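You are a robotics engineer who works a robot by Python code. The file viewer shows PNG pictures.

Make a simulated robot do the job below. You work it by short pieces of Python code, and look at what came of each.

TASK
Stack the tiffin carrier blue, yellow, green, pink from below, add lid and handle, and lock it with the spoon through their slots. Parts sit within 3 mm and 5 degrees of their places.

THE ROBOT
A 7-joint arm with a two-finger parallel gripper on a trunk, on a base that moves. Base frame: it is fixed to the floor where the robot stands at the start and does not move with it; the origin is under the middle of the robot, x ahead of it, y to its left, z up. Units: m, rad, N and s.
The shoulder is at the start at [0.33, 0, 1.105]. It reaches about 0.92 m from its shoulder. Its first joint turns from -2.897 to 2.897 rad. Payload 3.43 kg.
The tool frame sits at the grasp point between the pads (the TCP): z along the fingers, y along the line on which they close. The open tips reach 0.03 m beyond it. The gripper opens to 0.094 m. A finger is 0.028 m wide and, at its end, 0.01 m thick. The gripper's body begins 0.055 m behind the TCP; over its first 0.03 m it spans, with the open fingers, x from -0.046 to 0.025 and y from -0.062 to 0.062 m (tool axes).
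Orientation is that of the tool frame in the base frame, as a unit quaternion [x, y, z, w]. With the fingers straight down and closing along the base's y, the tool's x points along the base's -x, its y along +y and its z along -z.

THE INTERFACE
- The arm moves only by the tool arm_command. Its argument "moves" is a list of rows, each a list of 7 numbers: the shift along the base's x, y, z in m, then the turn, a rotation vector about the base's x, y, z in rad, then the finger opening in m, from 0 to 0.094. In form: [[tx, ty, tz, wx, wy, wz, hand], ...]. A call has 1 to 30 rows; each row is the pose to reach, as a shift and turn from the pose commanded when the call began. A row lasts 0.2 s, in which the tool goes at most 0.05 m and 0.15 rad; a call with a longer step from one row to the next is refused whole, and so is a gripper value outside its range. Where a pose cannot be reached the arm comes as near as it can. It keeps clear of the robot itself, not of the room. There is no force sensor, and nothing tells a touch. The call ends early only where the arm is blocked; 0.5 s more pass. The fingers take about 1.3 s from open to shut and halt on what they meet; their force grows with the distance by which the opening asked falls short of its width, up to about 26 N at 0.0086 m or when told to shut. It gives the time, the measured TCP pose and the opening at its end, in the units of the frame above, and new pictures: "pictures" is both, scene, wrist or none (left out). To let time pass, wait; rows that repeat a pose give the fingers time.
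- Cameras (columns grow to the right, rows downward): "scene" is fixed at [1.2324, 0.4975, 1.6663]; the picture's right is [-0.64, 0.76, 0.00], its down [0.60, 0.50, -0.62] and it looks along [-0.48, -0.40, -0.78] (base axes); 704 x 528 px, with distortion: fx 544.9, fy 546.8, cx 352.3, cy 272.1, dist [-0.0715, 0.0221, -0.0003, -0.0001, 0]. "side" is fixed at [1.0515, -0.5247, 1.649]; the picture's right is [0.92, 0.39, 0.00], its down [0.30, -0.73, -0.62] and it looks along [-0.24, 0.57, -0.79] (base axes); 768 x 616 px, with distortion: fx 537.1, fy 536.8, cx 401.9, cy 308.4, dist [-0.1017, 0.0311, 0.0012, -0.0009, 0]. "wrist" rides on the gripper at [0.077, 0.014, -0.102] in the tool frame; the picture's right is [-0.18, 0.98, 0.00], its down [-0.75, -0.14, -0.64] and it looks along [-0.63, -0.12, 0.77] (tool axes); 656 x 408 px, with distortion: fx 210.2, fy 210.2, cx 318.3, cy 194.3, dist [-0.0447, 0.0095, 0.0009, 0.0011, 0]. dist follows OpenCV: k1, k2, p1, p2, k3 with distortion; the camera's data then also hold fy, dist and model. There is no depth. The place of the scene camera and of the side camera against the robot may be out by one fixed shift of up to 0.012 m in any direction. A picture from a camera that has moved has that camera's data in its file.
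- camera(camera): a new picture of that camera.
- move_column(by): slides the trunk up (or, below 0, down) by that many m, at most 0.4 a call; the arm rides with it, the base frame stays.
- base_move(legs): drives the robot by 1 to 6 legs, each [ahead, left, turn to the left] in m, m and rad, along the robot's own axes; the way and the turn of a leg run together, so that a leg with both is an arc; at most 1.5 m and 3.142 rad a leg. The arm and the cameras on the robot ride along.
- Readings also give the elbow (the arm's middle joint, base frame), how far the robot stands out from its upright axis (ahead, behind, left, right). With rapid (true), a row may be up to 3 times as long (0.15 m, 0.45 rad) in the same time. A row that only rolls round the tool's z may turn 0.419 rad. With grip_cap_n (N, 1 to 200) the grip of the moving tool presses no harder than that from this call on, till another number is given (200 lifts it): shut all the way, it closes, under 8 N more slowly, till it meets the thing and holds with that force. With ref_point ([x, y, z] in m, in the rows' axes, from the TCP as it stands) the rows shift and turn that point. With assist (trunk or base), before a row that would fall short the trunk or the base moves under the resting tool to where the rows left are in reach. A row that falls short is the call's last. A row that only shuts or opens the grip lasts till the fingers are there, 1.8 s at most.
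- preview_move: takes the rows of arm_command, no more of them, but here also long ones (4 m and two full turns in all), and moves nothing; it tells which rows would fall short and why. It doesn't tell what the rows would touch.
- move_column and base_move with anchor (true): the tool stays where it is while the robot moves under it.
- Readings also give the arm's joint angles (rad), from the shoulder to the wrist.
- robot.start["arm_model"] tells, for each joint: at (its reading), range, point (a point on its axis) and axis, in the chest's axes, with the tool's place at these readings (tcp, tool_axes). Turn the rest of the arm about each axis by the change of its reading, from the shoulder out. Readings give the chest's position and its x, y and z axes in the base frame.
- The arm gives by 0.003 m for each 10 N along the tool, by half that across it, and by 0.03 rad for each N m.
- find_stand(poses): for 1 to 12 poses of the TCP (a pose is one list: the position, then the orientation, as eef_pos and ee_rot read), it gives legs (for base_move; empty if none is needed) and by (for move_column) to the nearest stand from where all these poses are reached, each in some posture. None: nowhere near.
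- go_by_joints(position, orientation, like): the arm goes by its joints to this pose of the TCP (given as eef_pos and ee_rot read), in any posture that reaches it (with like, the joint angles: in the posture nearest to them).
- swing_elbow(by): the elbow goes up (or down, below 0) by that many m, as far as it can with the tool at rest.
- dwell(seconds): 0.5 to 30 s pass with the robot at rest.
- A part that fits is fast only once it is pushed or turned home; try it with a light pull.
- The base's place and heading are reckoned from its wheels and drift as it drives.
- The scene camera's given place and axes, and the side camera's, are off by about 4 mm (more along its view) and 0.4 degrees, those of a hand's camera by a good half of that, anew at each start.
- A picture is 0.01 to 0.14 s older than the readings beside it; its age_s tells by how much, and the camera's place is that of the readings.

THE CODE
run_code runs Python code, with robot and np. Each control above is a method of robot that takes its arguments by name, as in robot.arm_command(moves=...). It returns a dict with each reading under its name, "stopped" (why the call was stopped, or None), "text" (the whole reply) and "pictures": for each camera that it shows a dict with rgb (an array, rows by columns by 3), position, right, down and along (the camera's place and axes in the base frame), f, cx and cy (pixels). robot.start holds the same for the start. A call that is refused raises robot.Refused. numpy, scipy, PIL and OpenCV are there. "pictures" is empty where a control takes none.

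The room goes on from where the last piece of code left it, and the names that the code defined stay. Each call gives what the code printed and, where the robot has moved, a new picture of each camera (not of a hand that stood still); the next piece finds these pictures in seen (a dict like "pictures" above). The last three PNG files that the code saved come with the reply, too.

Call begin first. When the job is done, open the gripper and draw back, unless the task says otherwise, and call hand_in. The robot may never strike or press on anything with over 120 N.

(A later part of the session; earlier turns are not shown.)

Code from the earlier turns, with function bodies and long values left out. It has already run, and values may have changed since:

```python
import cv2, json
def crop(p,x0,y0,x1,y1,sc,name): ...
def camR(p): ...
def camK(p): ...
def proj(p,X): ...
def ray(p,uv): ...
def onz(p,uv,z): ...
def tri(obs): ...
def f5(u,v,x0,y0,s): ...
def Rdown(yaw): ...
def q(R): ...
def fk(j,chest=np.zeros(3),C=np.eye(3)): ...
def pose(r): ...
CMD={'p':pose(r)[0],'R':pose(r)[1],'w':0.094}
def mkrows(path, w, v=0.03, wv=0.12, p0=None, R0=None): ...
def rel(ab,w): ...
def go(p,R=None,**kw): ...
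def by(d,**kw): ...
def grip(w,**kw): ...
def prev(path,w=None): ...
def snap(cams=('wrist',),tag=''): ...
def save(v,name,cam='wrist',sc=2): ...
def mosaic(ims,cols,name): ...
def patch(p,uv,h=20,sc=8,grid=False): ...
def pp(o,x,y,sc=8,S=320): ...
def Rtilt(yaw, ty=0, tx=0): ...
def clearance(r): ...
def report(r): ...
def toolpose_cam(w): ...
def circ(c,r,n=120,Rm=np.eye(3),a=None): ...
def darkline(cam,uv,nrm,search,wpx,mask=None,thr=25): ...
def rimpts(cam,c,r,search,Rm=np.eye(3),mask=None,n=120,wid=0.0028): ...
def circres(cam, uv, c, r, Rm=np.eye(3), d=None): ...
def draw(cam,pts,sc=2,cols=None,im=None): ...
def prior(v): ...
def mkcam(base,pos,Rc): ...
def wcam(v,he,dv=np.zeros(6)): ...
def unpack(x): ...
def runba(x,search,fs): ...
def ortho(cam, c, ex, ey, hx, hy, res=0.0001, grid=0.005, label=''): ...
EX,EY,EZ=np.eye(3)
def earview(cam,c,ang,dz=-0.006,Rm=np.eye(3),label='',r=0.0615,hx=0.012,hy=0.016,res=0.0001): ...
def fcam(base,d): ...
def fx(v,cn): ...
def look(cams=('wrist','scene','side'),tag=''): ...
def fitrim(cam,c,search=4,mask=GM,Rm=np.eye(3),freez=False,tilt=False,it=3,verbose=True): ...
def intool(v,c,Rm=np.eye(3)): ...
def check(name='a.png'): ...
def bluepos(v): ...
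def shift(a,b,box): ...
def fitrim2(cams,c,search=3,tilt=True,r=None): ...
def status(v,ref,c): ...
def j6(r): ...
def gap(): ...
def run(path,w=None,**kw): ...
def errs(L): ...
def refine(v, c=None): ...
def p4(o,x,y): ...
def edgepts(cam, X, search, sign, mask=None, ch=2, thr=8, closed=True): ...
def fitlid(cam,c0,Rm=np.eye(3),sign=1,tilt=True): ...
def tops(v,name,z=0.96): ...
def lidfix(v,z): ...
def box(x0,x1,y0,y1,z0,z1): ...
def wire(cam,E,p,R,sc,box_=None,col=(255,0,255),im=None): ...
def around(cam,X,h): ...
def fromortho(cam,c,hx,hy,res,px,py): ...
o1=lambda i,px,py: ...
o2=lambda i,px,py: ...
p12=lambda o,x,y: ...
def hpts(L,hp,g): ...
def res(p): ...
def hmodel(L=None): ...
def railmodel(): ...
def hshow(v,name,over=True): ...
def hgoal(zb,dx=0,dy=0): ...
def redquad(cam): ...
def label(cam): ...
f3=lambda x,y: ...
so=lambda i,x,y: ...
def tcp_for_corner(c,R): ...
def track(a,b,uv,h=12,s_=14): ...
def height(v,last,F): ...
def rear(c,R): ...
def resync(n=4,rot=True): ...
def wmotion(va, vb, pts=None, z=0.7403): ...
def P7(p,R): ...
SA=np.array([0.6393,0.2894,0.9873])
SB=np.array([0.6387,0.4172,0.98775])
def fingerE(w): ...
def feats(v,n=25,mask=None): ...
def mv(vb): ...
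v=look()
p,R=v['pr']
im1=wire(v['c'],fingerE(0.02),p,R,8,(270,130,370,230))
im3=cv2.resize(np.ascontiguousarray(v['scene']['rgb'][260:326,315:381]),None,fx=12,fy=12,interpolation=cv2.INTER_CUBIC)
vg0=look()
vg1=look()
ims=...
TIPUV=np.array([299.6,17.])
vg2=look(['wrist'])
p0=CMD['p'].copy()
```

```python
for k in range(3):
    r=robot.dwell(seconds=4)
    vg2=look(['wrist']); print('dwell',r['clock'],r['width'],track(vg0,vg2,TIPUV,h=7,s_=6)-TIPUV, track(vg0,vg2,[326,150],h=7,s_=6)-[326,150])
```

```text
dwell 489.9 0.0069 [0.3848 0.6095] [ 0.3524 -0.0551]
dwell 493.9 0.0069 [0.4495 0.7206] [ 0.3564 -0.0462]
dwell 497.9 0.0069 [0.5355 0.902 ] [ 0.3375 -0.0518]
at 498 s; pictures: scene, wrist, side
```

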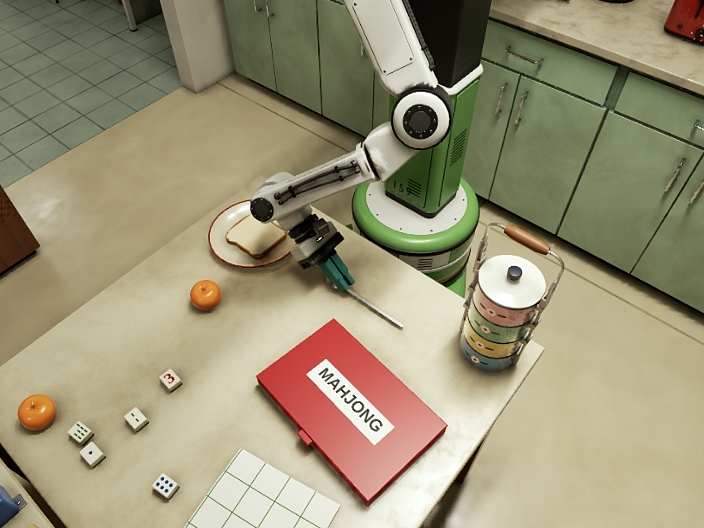

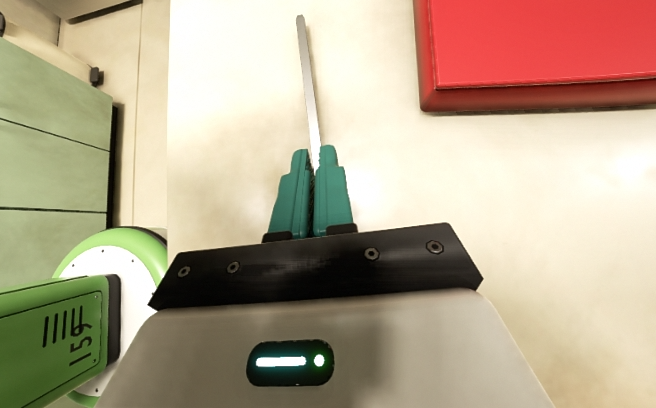

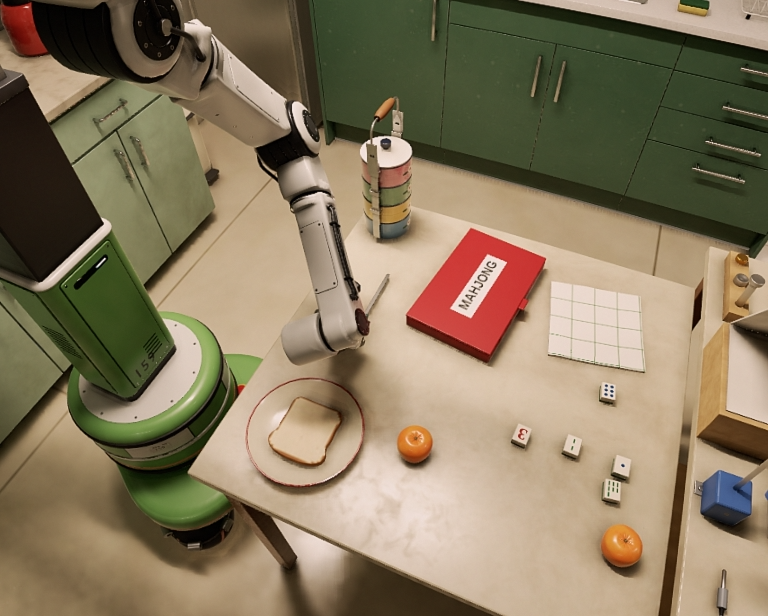

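```python
by([0,0,-0.007],v=0.002,hold=1)
by([0,0,-0.003],v=0.001,hold=2)
r=grip(0.014,hold=3)
by([0,0,-0.0008],v=0.001,hold=2)
vo=look(['wrist'])
r=grip(0.0,hold=5)
vg0=look()
by([0,0,0.010],v=0.002,hold=1)
vg1=look(['wrist']); print('lift',track(vg0,vg1,TIPUV,h=7,s_=6)-TIPUV)
for k in range(3):
    r=robot.dwell(seconds=4)
    vg2=look(['wrist']); print('dwell',r['clock'],r['width'],track(vg0,vg2,TIPUV,h=7,s_=6)-TIPUV)
ims=[ortho(vg0['c'],[0.711,0.19,0.7425],EY,-EX,0.02,0.01,res=0.00005,grid=0.002),ortho(vo['c'],[0.711,0.055,0.7425],EY,-EX,0.02,0.01,res=0.00005,grid=0.002),ortho(vg0['scenec'],[0.711,0.19,0.7425],EY,-EX,0.02,0.01,res=0.00005,grid=0.002),ortho(vg0['sidec'],[0.711,0.19,0.7425],EY,-EX,0.02,0.01,res=0.00005,grid=0.002)]
mosaic(ims,2,'o.png'); print(vg0['pr']); p,R=vg0['pr']; print(p+R@[-0.014,0,0.03])
```

```text
t 499.5 tcp [0.7124 0.0358 0.7717] err [ 3.7 -0.1  0.9] [ 0.24 -0.03  0.07] w 0.0069 elb [0.57 0.1  1.13] chz 1.4162 J [-1.61  0.76  2.56  1.69  0.07 -1.75  0.62] clr 0.212 
t 501.2 tcp [0.7116 0.0364 0.7713] err [2.9 0.5 3.5] [ 0.24 -0.03  0.07] w 0.0069 elb [0.57 0.1  1.12] chz 1.4163 J [-1.61  0.75  2.56  1.68  0.07 -1.74  0.62] clr 0.213 
t 502.6 tcp [0.7125 0.0356 0.7705] err [ 3.8 -0.3  2.7] [ 0.42 -0.21  0.08] w 0.0135 elb [0.57 0.1  1.12] chz 1.4163 J [-1.61  0.75  2.56  1.68  0.07 -1.74  0.62] clr 0.213 
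t 503.3 tcp [0.7124 0.0356 0.7705] err [ 3.7 -0.3  3.5] [ 0.42 -0.21  0.08] w 0.0135 elb [0.57 0.1  1.12] chz 1.4163 J [-1.61  0.75  2.56  1.68  0.07 -1.74  0.62] clr 0.213 
t 505.3 tcp [0.71   0.0354 0.7713] err [ 1.3 -0.5  4.3] [ 0.53 -0.17  0.19] w 0.0068 elb [0.57 0.1  1.12] chz 1.4163 J [-1.61  0.75  2.56  1.68  0.07 -1.74  0.61] clr 0.213 
t 507.2 tcp [0.7107 0.0361 0.7783] err [2.  0.2 1.3] [ 0.34 -0.14  0.12] w 0.0068 elb [0.57 0.11 1.13] chz 1.4162 J [-1.61  0.77  2.56  1.72  0.06 -1.76  0.61] clr 0.210 
lift [-0.0199 -0.1249]
dwell 511.2 0.0068 [ 0.0487 -0.0199]
dwell 515.2 0.0068 [0.1481 0.1774]
dwell 519.2 0.0068 [0.1515 0.2901]
(array([0.7105, 0.0355, 0.7698]), array([[-0.002 ,  1.    , -0.0011],
       [ 0.6661,  0.0022,  0.7459],
       [ 0.7459,  0.0008, -0.6661]]))
[0.7105 0.0485 0.7394]
at 519 s; pictures: scene, wrist, side, o.png
```

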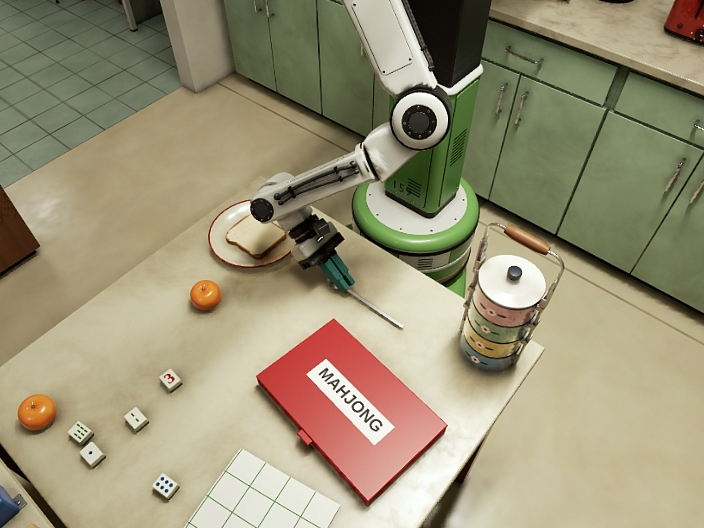

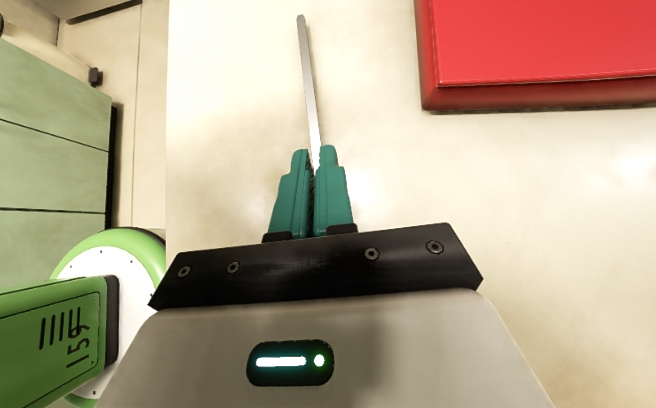

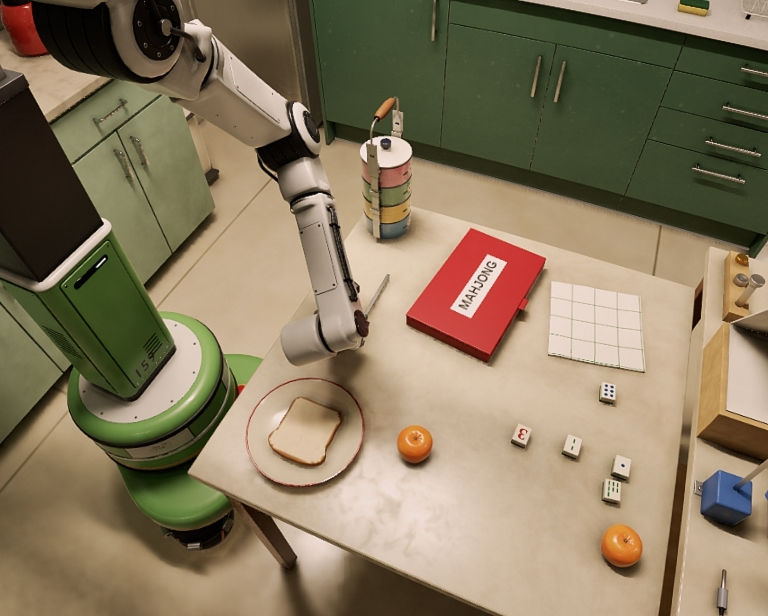

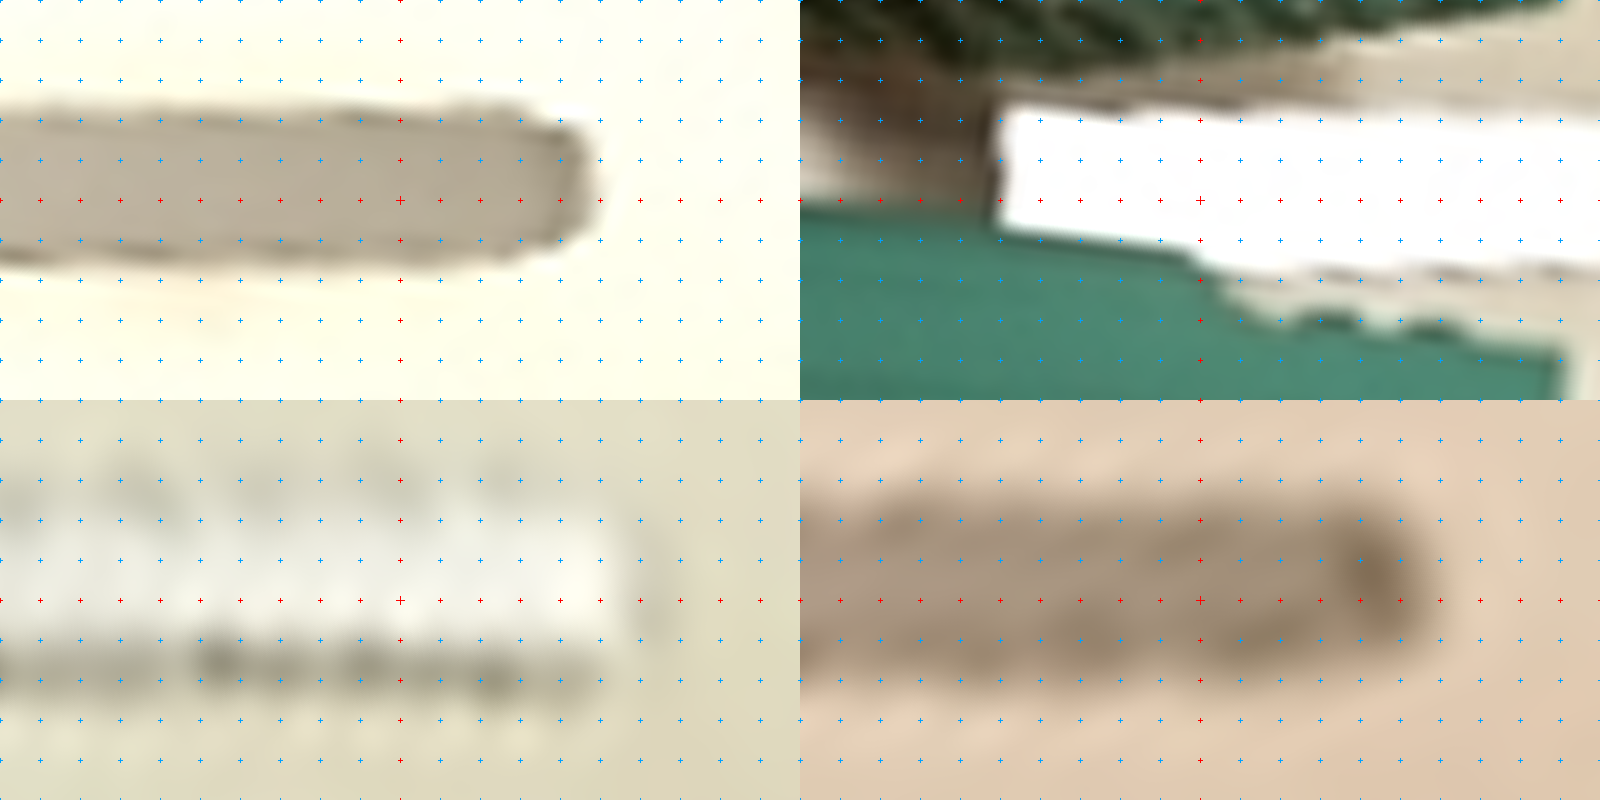

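```python
p0,R0=vg0['pr']; p0=p0+[0,0,0.0009]
c0=dict(vg0['c']); c0['position']=c0['position']+[0,0,0.0009]
uvT=proj(vg0['c'],[0.711-0.0009,0.1997,0.7425])[0]
uvN=proj(vg0['c'],[0.711-0.0006,0.07,0.7425])[0]
T0=onz(c0,uvT,0.7425); N0=onz(c0,uvN,0.7425); print(uvT,T0,N0)
TIP_T=R0.T@(T0-[0,0,0.0011]-p0)   # centre of the tip's end, tool frame
u_=(T0-N0)/np.linalg.norm(T0-N0)
U_T=R0.T@u_; UP_T=R0.T@EZ; W_T=np.cross(U_T,UP_T)
PIV_T=TIP_T-U_T*((TIP_T-[-0.014,0,0.03])@U_T)
print(TIP_T,U_T,PIV_T,np.linalg.norm(TIP_T-PIV_T))
RT2=Rtilt(90,48.3)
print('dir at RT2',RT2@U_T)
pa=[(rear(c,RT2),RT2) for c in ([0.71,0.06,0.80],[0.70,0.09,0.88],[0.67,0.12,0.95],[0.639,0.123,0.9865])]
prev(pa)
```

```text
[299.4744  14.0347] [0.71   0.2008 0.7425] [0.7103 0.0703 0.7425]
[ 0.0883 -0.0002  0.1428] [ 0.6661 -0.0002  0.7459] [-0.0131 -0.0001  0.0292] 0.15226262256361892
dir at RT2 [-0.0002  1.      0.0012]
every row is in reach
at 519 s; pictures: scene, wrist, side
```

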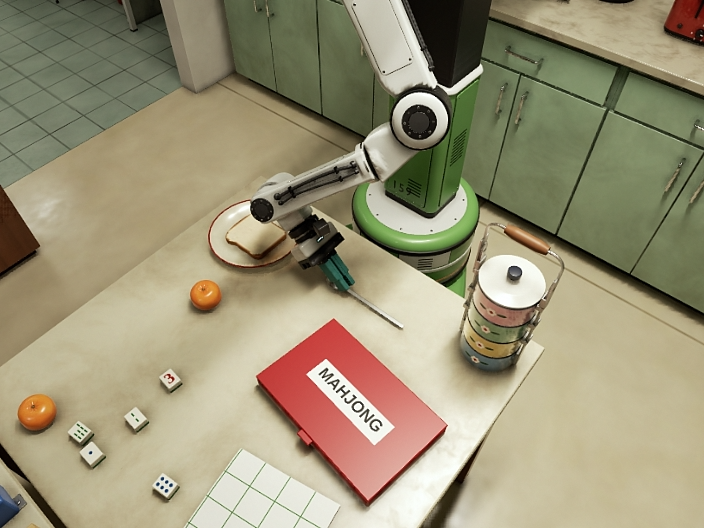

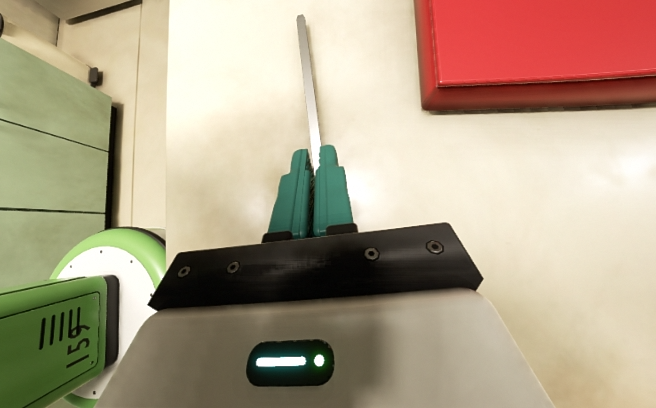

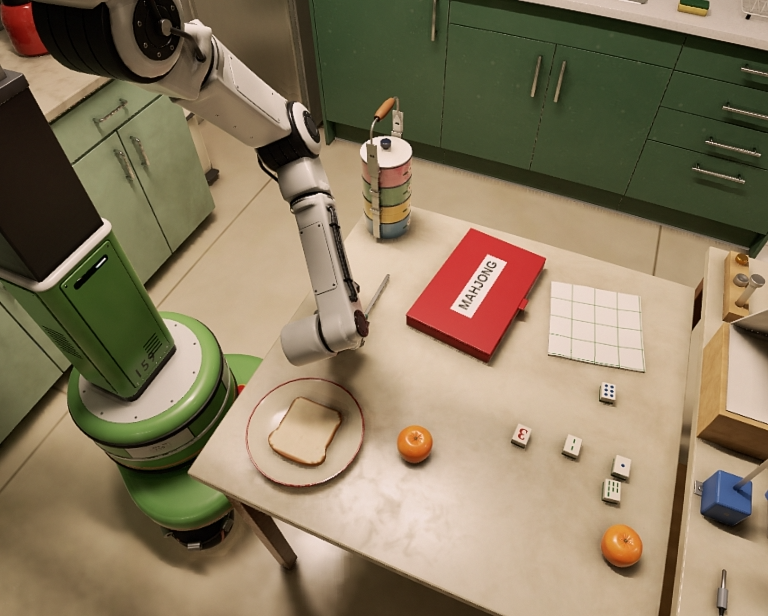

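```python
run(pa[:3],v=0.015)
run(pa[3:],v=0.01,hold=2)
def spoonview(v,name='o.png',yc=None):
    p,R=v['pr']
    tip=p+R@TIP_T; print('model tip',np.round(tip,4),'dir',np.round(R@U_T,4),'pivot',np.round(p+R@PIV_T,4))
    ims=[ortho(v['tc'],TIP_T+UP_T*0.0011,W_T,U_T,0.012,0.012,res=0.00005,grid=0.002,label='tip in tool'),
         ortho(v['c'],SA,EX,EZ,0.012,0.012,res=0.00005,grid=0.002,label='A wrist'),
         ortho(v['sidec'],SA,EX,EZ,0.012,0.012,res=0.00005,grid=0.002,label='A side'),
         ortho(v['scenec'],tip+[0,0,0.0011],EX,EY,0.024,0.024,res=0.0001,grid=0.005,label='tip scene'),
         ortho(v['sidec'],tip+[0,0,0.0011],EX,EY,0.024,0.024,res=0.0001,grid=0.005,label='tip side'),
         ortho(v['sidec'],SB,EX,EZ,0.012,0.012,res=0.00005,grid=0.002,label='B side')]
    mosaic(ims,3,name)
v=look(); spoonview(v); vi0=v
```

```text
t 523.9 tcp [0.6709 0.1082 0.9826] err [0.9 1.3 2.2] [0.3  0.11 0.14] w 0.0068 elb [0.52 0.21 1.27] chz 1.4158 J [-1.77  1.25  2.48  2.39 -0.14 -1.97  0.68] clr 0.219 
t 525.8 tcp [0.6408 0.1095 1.0196] err [ 1.8 -0.4  2.7] [0.3  0.11 0.14] w 0.0068 elb [0.5  0.22 1.3 ] chz 1.4158 J [-1.82  1.35  2.51  2.52 -0.15 -1.99  0.65] clr 0.247 
model tip [0.6398 0.2753 0.9903] dir [-0.0029  1.      0.0043] pivot [0.6403 0.1231 0.9897]
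at 526 s; pictures: scene, wrist, side, o.png
```

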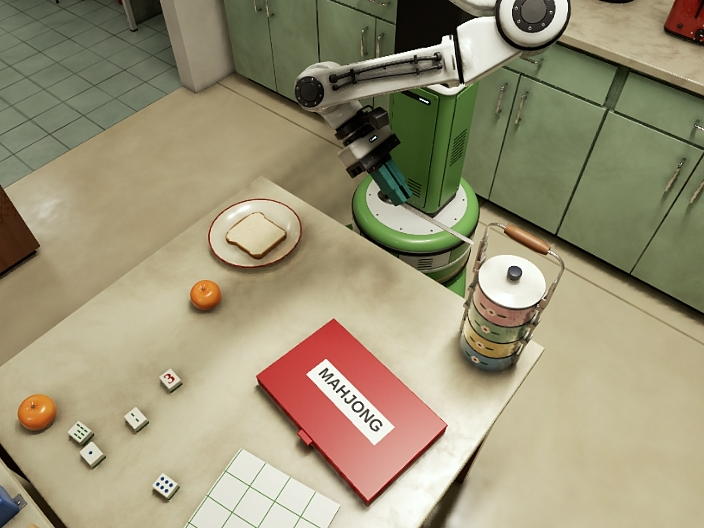

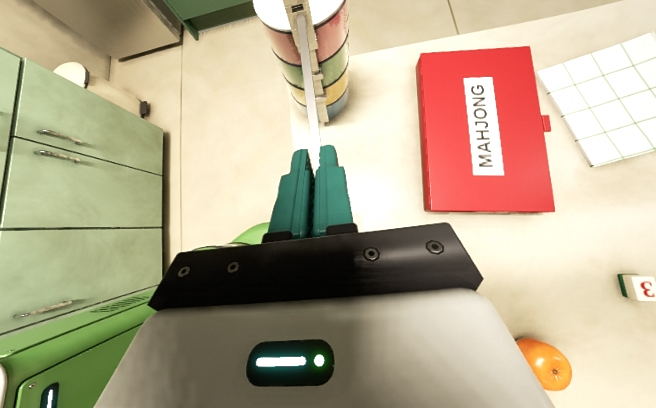

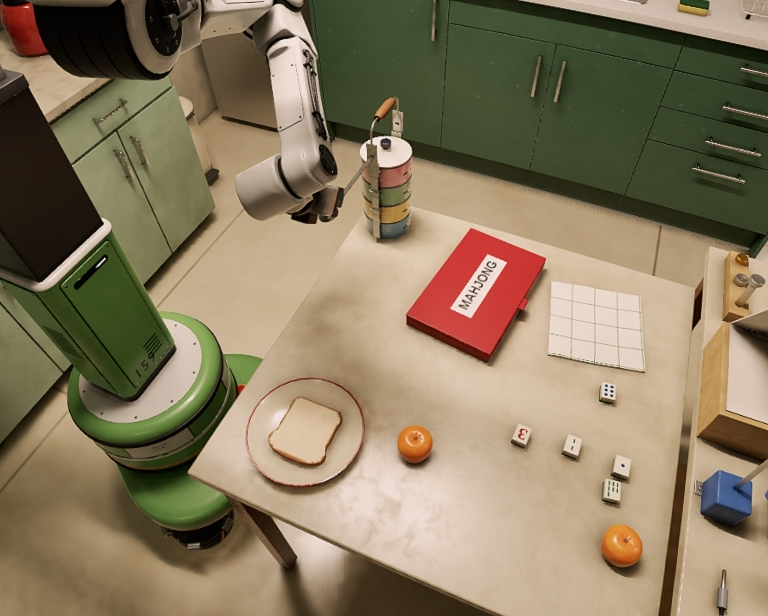

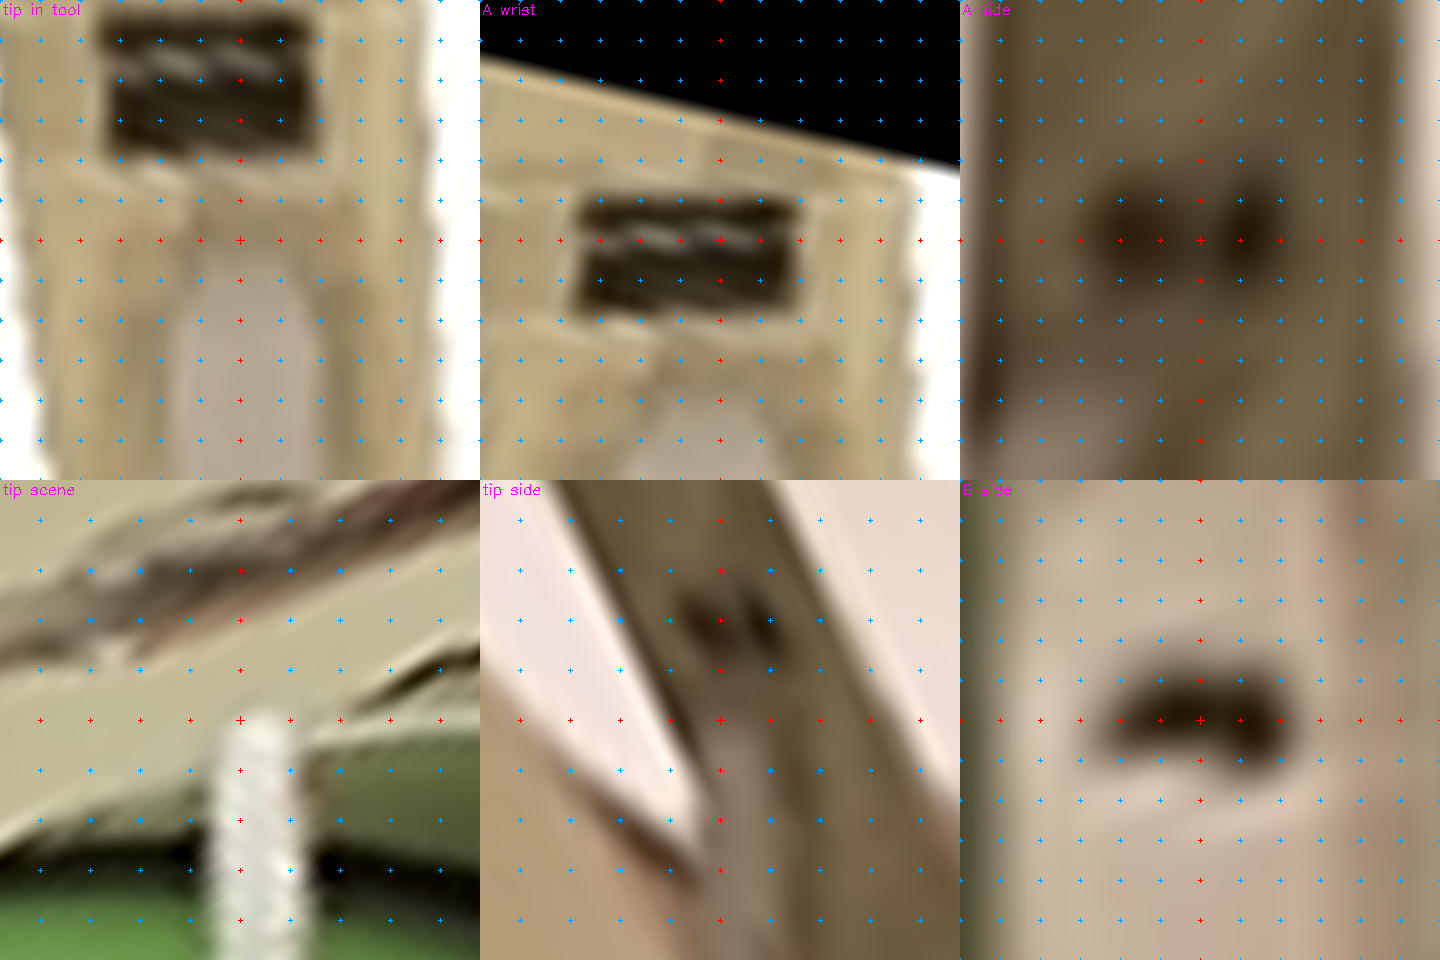

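```python
by([-0.0026,0.010,-0.003],v=0.006,hold=1)
v=look(); spoonview(v); vi1=v
```

```text
t 526.6 tcp [0.6398 0.1211 1.0155] err [3.4 1.2 1.6] [0.3  0.11 0.14] w 0.0068 elb [0.49 0.22 1.31] chz 1.4158 J [-1.84  1.37  2.51  2.51 -0.15 -1.95  0.66] clr 0.251 
model tip [0.6384 0.2859 0.9868] dir [-0.0017  1.      0.0043] pivot [0.6387 0.1336 0.9861]
at 527 s; pictures: scene, wrist, side, o.png
```

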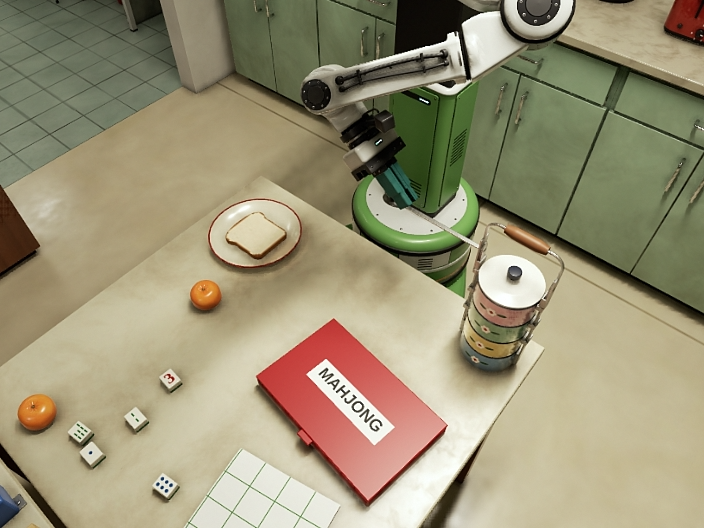

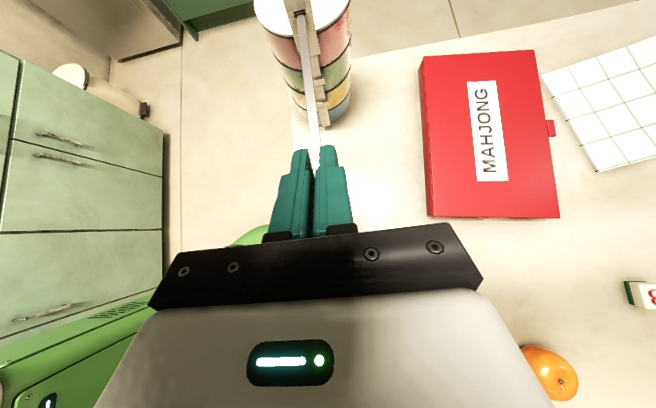

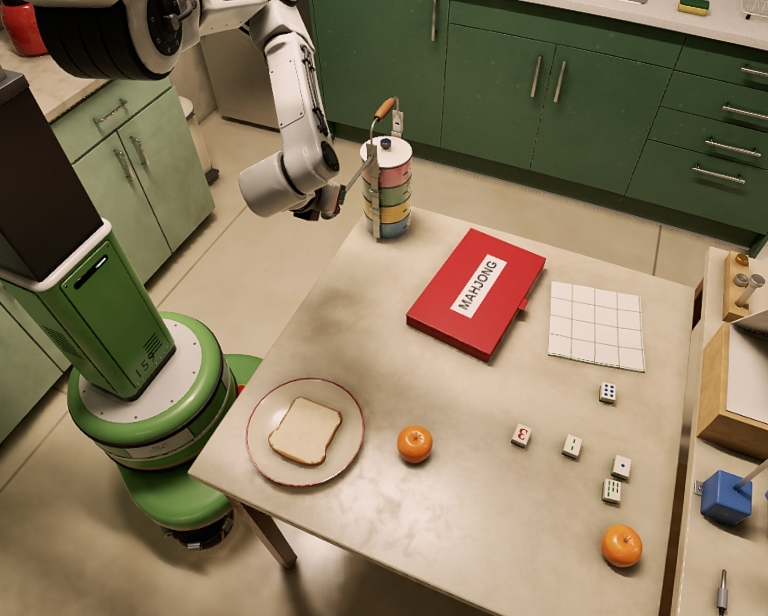

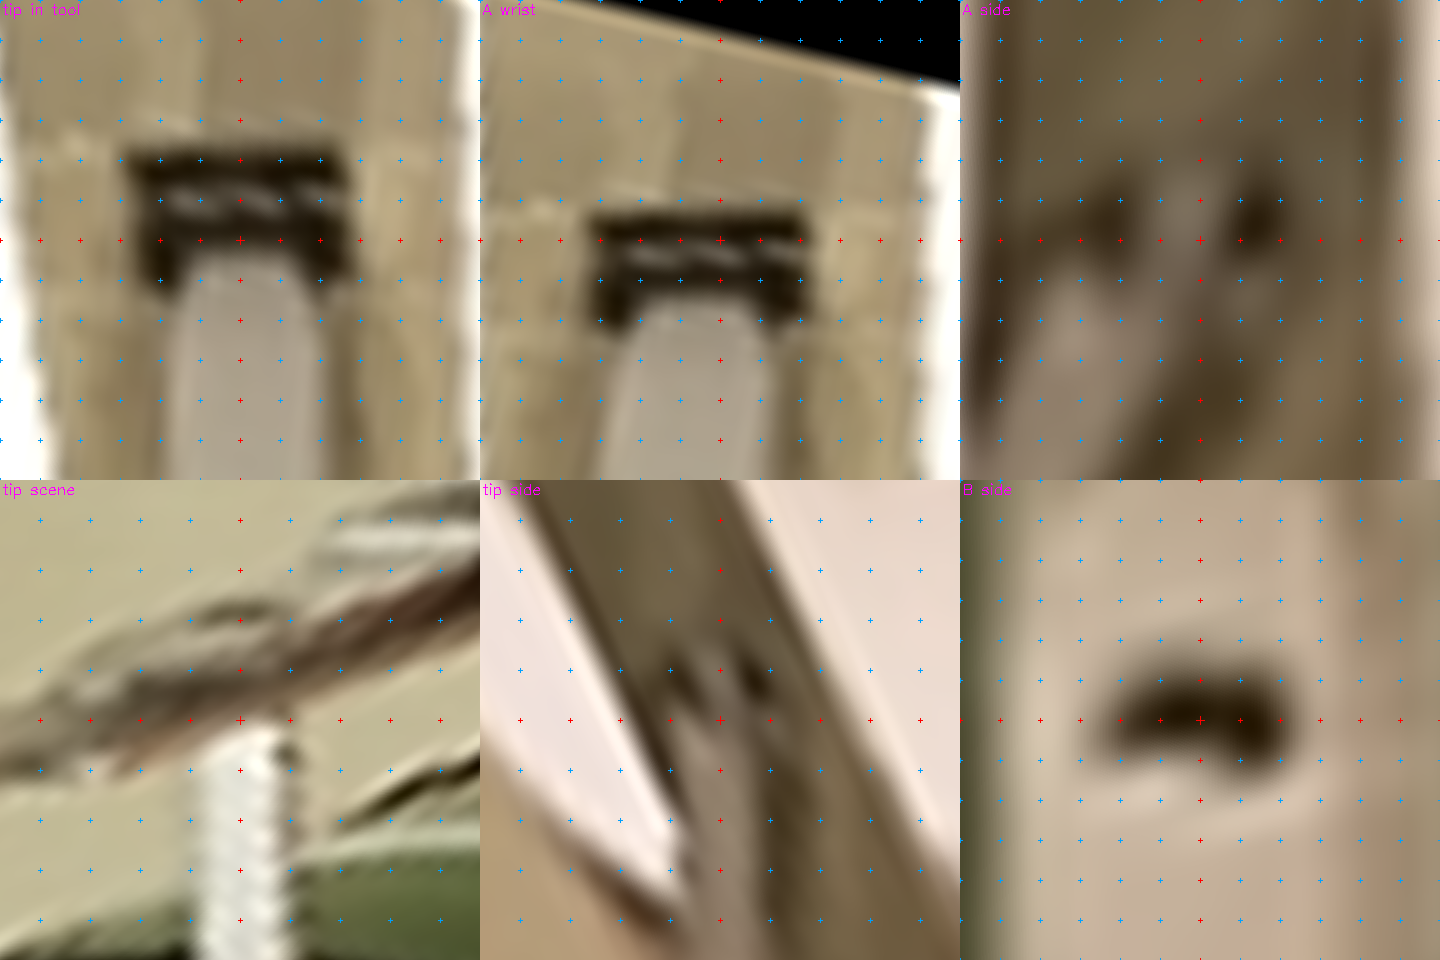

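```python
def shift(a,b,cam,uv,h=12):
    A_=cv2.cvtColor(a[cam]['rgb'],cv2.COLOR_RGB2GRAY).astype(np.float32); B_=cv2.cvtColor(b[cam]['rgb'],cv2.COLOR_RGB2GRAY).astype(np.float32)
    s_=6
    T=cv2.getRectSubPix(A_,(2*h+1,2*h+1),tuple(map(float,uv))); S=cv2.getRectSubPix(B_,(2*(h+s_)+1,)*2,tuple(map(float,uv)))
    m=cv2.matchTemplate(S,T,cv2.TM_CCOEFF_NORMED); _,mx,_,(i,j)=cv2.minMaxLoc(m)
    M=np.array([[1,0,i],[0,1,j]],np.float32); cc,M=cv2.findTransformECC(T,S,M,cv2.MOTION_TRANSLATION,(3,60,1e-5),None,3)
    return np.round(M[:,2]-s_,2)
def moved(v,ref=None):
    ref=vi0 if ref is None else ref
    out=[]
    for n,cam,uv,h in (('grip scene','scene',(535,243),13),('pink scene','scene',(500,312),10),('blue scene','scene',(485,360),10),('grip side','side',(390,104),9)):
        try: out.append('%s %s'%(n,shift(ref,v,cam,uv,h)))
        except Exception as e: out.append(n+' ?')
    print(' | '.join(out))
moved(vi1)
by([-0.0006,0.005,-0.0002],v=0.003,hold=1)
v=look(); spoonview(v); moved(v); vi2=v
```

```text
grip scene [-0.14 -0.06] | pink scene [-0.07  0.01] | blue scene [0.1  0.07] | grip side [-0.05  0.02]
t 527.2 tcp [0.6378 0.1255 1.0162] err [2.  0.6 2.5] [0.3  0.11 0.14] w 0.0068 elb [0.49 0.22 1.32] chz 1.4158 J [-1.84  1.38  2.51  2.5  -0.15 -1.93  0.66] clr 0.253 
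model tip [0.637  0.2905 0.987 ] dir [-0.0019  1.      0.0049] pivot [0.6373 0.1382 0.9863]
grip scene [-0.12 -0.05] | pink scene [-0.07  0.02] | blue scene [0.12 0.08] | grip side [-0.04  0.04]
at 527 s; pictures: scene, wrist, side, o.png
```

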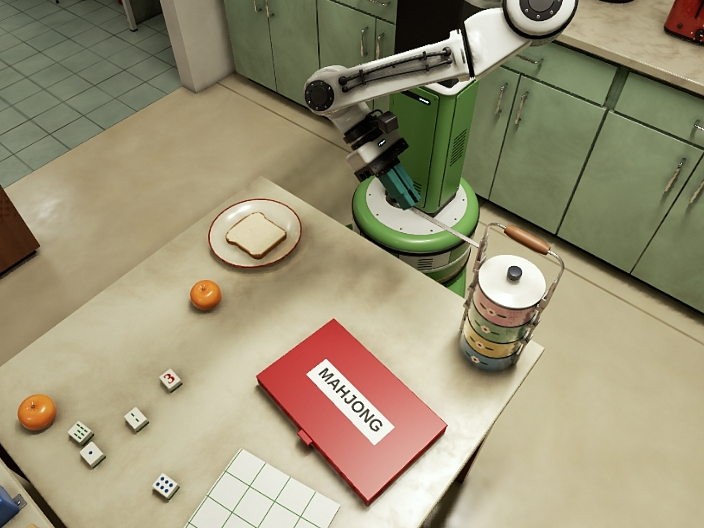

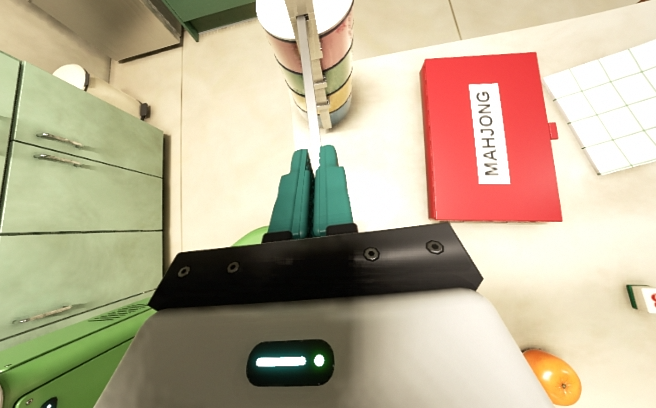

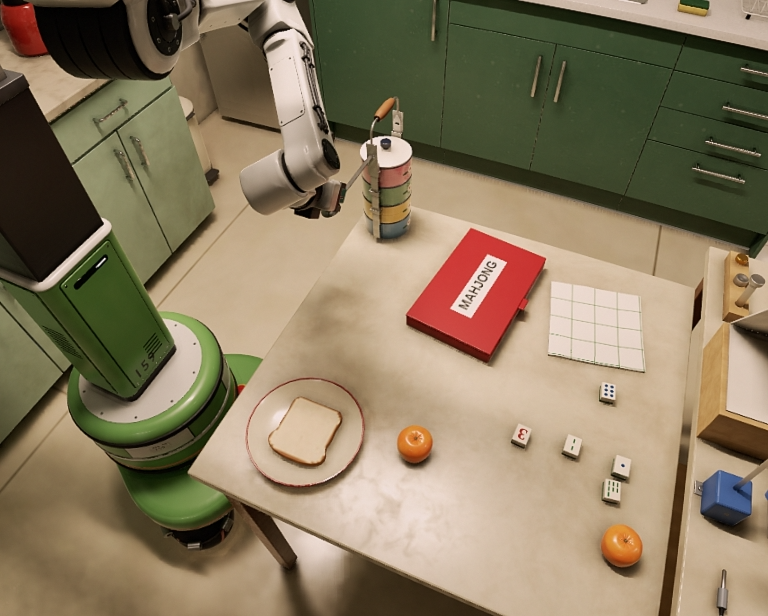

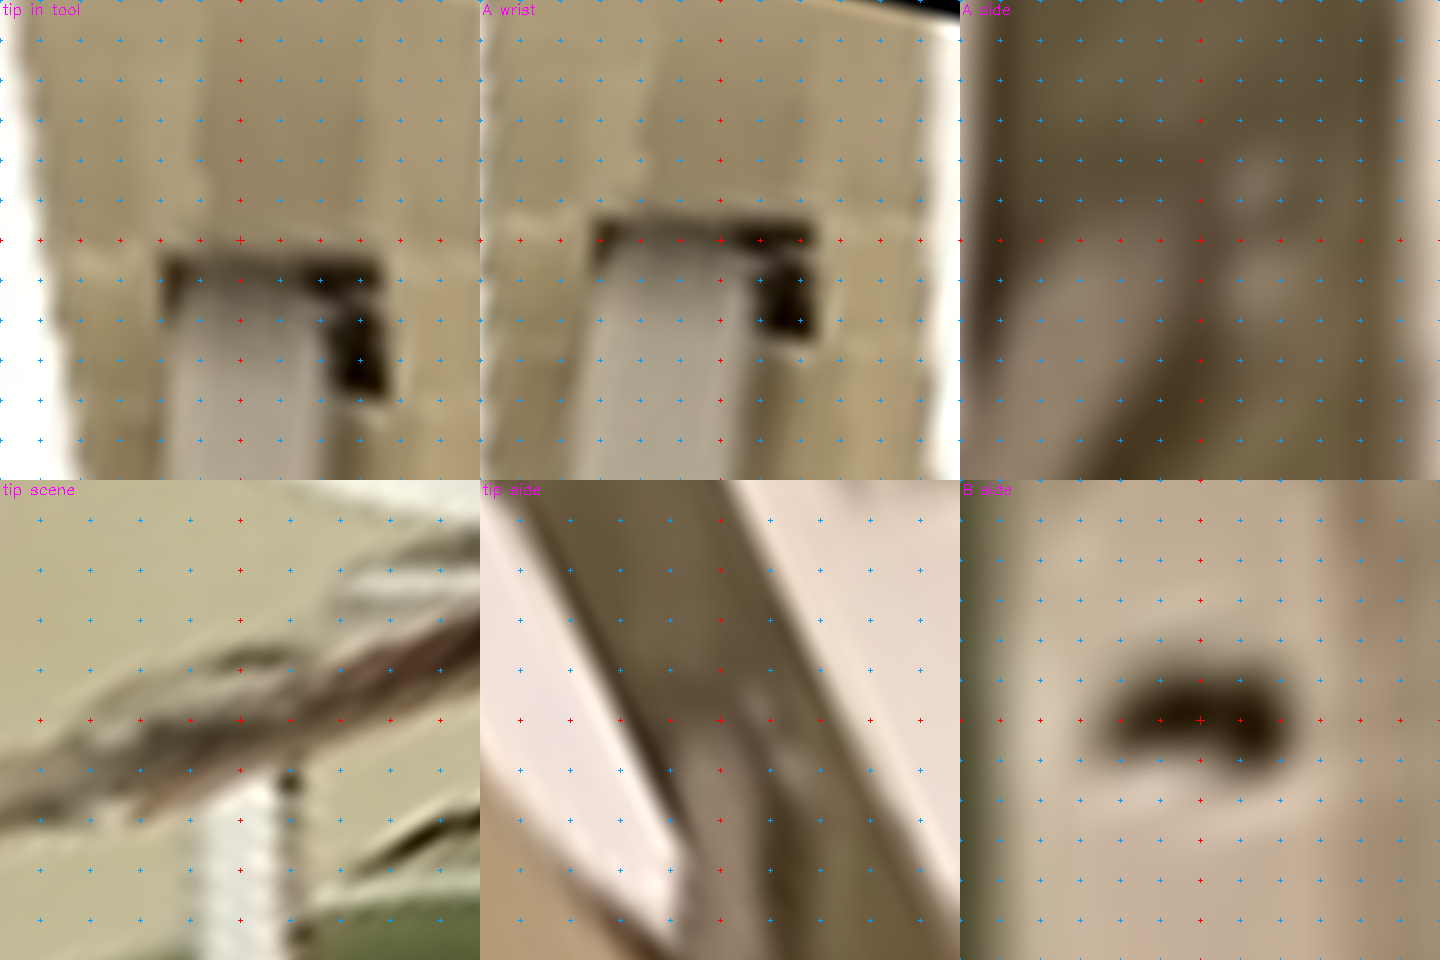

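```python
by([0.0006,0.004,-0.0005],v=0.002,hold=1)
v=look(); spoonview(v); moved(v); vi3=v
```

```text
t 528.6 tcp [0.6375 0.1291 1.0132] err [ 1.1  0.2 -0. ] [0.33 0.08 0.21] w 0.0068 elb [0.49 0.22 1.32] chz 1.4158 J [-1.85  1.39  2.51  2.49 -0.15 -1.91  0.66] clr 0.253 
model tip [0.6375 0.2948 0.9845] dir [-0.0017  1.      0.0036] pivot [0.6377 0.1425 0.984 ]
grip scene [-0.13 -0.05] | pink scene [-0.05  0.02] | blue scene [0.12 0.08] | grip side [-0.02  0.01]
at 529 s; pictures: scene, wrist, side, o.png
```

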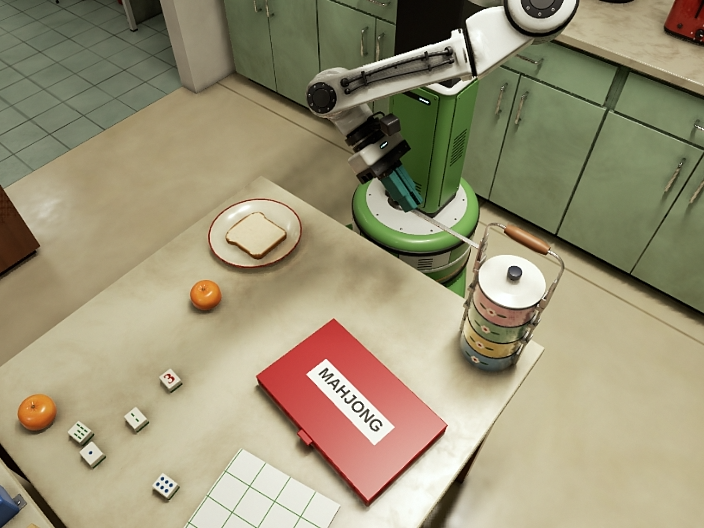

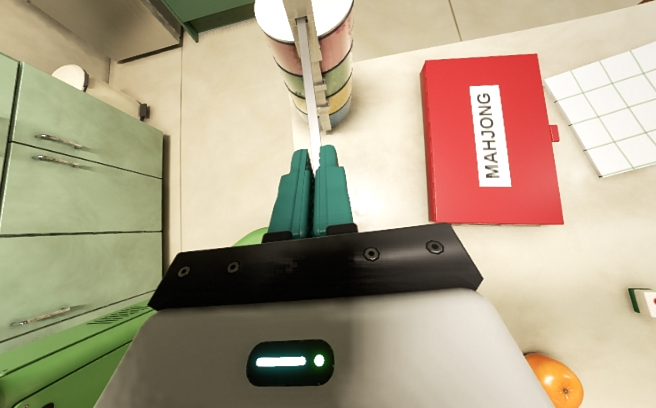

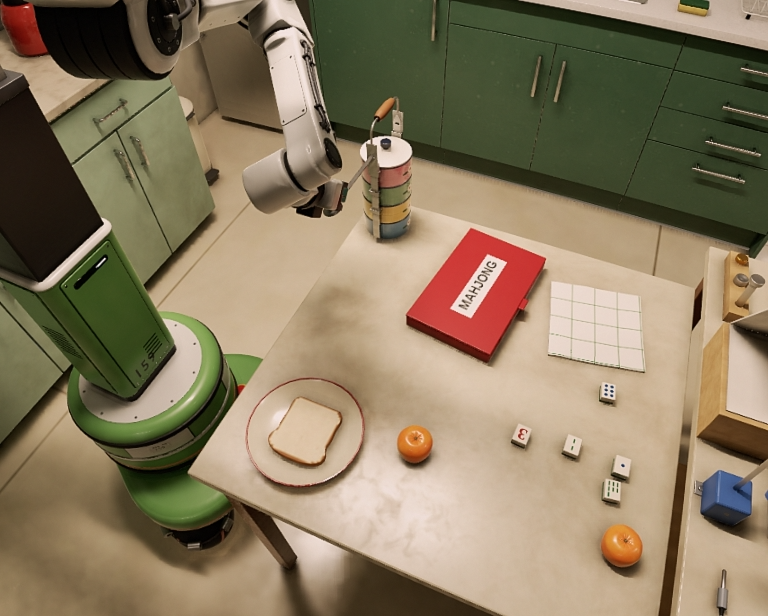

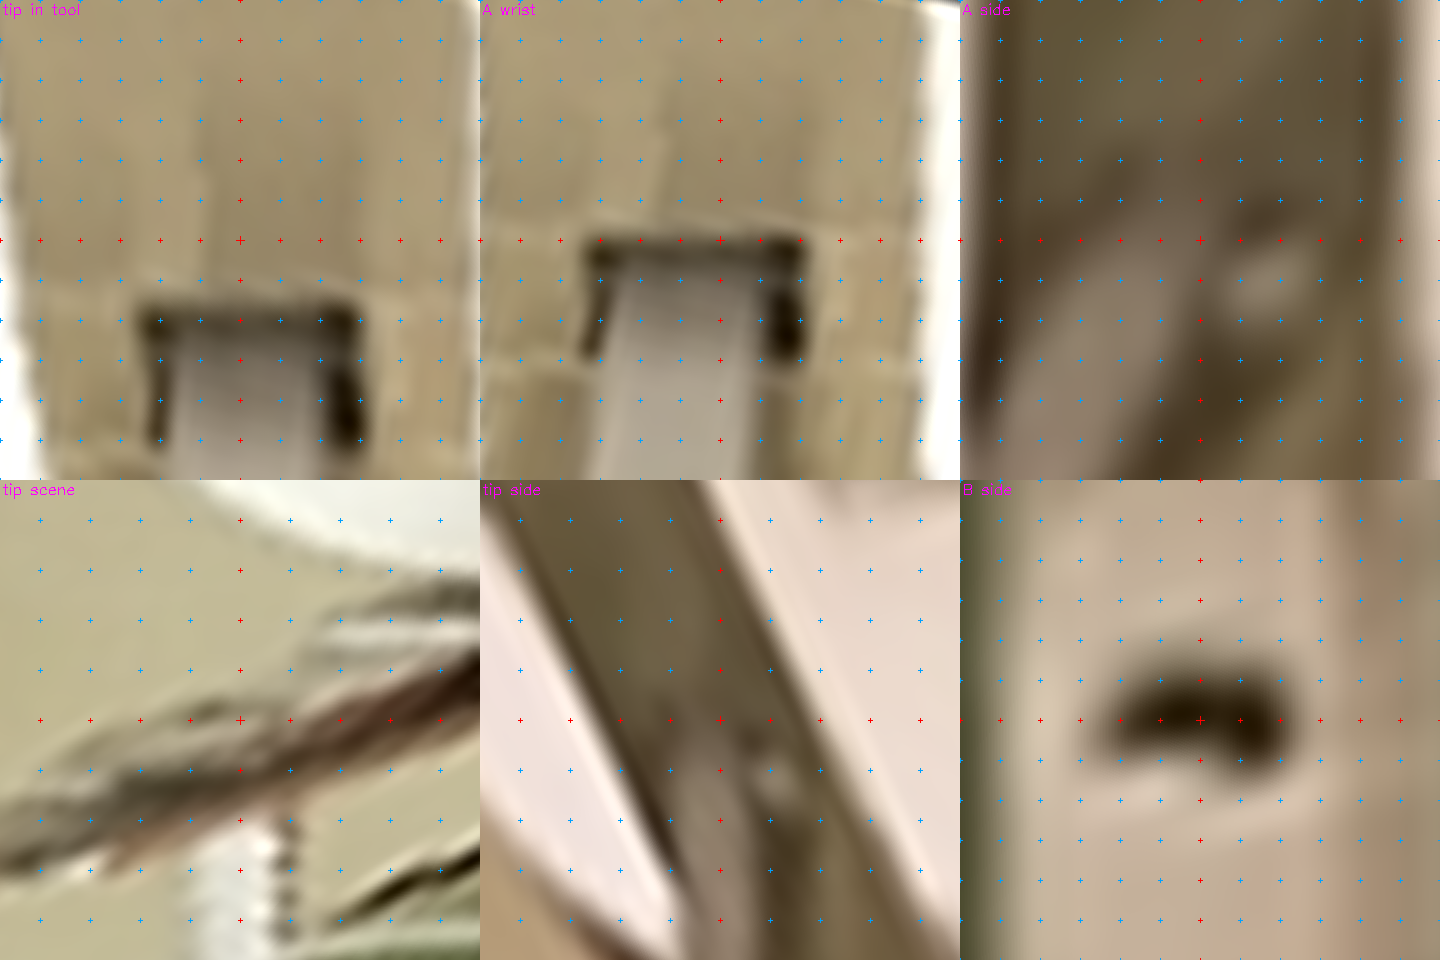

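```python
by([0.0,0.004,0.0003],v=0.002,hold=1)
v=look(); moved(v)
s=shift(vi3,v,'scene',(535,243),13)
if np.abs(s).max()<0.2:
    by([0.0,0.010,0.0],v=0.004,hold=1)
    v=look(); moved(v)
def stemview(v,name='o.png'):
    p,R=v['pr']
    tip=p+R@TIP_T; print('model tip',np.round(tip,4),'dir',np.round(R@U_T,4),'pivot',np.round(p+R@PIV_T,4))
    L=tip[1]-SA[1]
    ims=[ortho(v['tc'],TIP_T+UP_T*0.0011,W_T,U_T,0.012,0.012,res=0.00005,grid=0.002,label='tip in tool'),
         ortho(v['tc'],TIP_T+UP_T*0.0011-U_T*L,W_T,UP_T,0.012,0.012,res=0.00005,grid=0.002,label='A rel stem top'),
         ortho(v['c'],SA,EX,EZ,0.012,0.012,res=0.00005,grid=0.002,label='A wrist'),
         ortho(v['scenec'],tip+[0,0,0.0011],EX,EY,0.024,0.024,res=0.0001,grid=0.005,label='tip scene'),
         ortho(v['sidec'],tip+[0,0,0.0011],EX,EY,0.024,0.024,res=0.0001,grid=0.005,label='tip side'),
         ortho(v['sidec'],SB,EX,EZ,0.012,0.012,res=0.00005,grid=0.002,label='B side')]
    mosaic(ims,3,name)
stemview(v); vi4=v
```

```text
t 529.9 tcp [0.6389 0.1319 1.0157] err [ 2.5 -1.   2.2] [0.3  0.05 0.29] w 0.0068 elb [0.48 0.22 1.32] chz 1.4158 J [-1.85  1.4   2.5   2.48 -0.16 -1.9   0.67] clr 0.254 
grip scene [-0.13 -0.06] | pink scene [-0.08  0.01] | blue scene [0.12 0.08] | grip side [-0.04  0.02]
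t 531.3 tcp [0.639  0.1432 1.0131] err [ 2.6  0.3 -0.4] [0.3  0.05 0.29] w 0.0068 elb [0.48 0.22 1.33] chz 1.4158 J [-1.86  1.42  2.5   2.47 -0.17 -1.86  0.67] clr 0.256 
grip scene [-0.14 -0.06] | pink scene [-0.08  0.01] | blue scene [0.11 0.08] | grip side [-0.04  0.03]
model tip [0.6382 0.3087 0.9854] dir [-0.0013  1.      0.0043] pivot [0.6384 0.1565 0.9847]
at 531 s; pictures: scene, wrist, side, o.png
```

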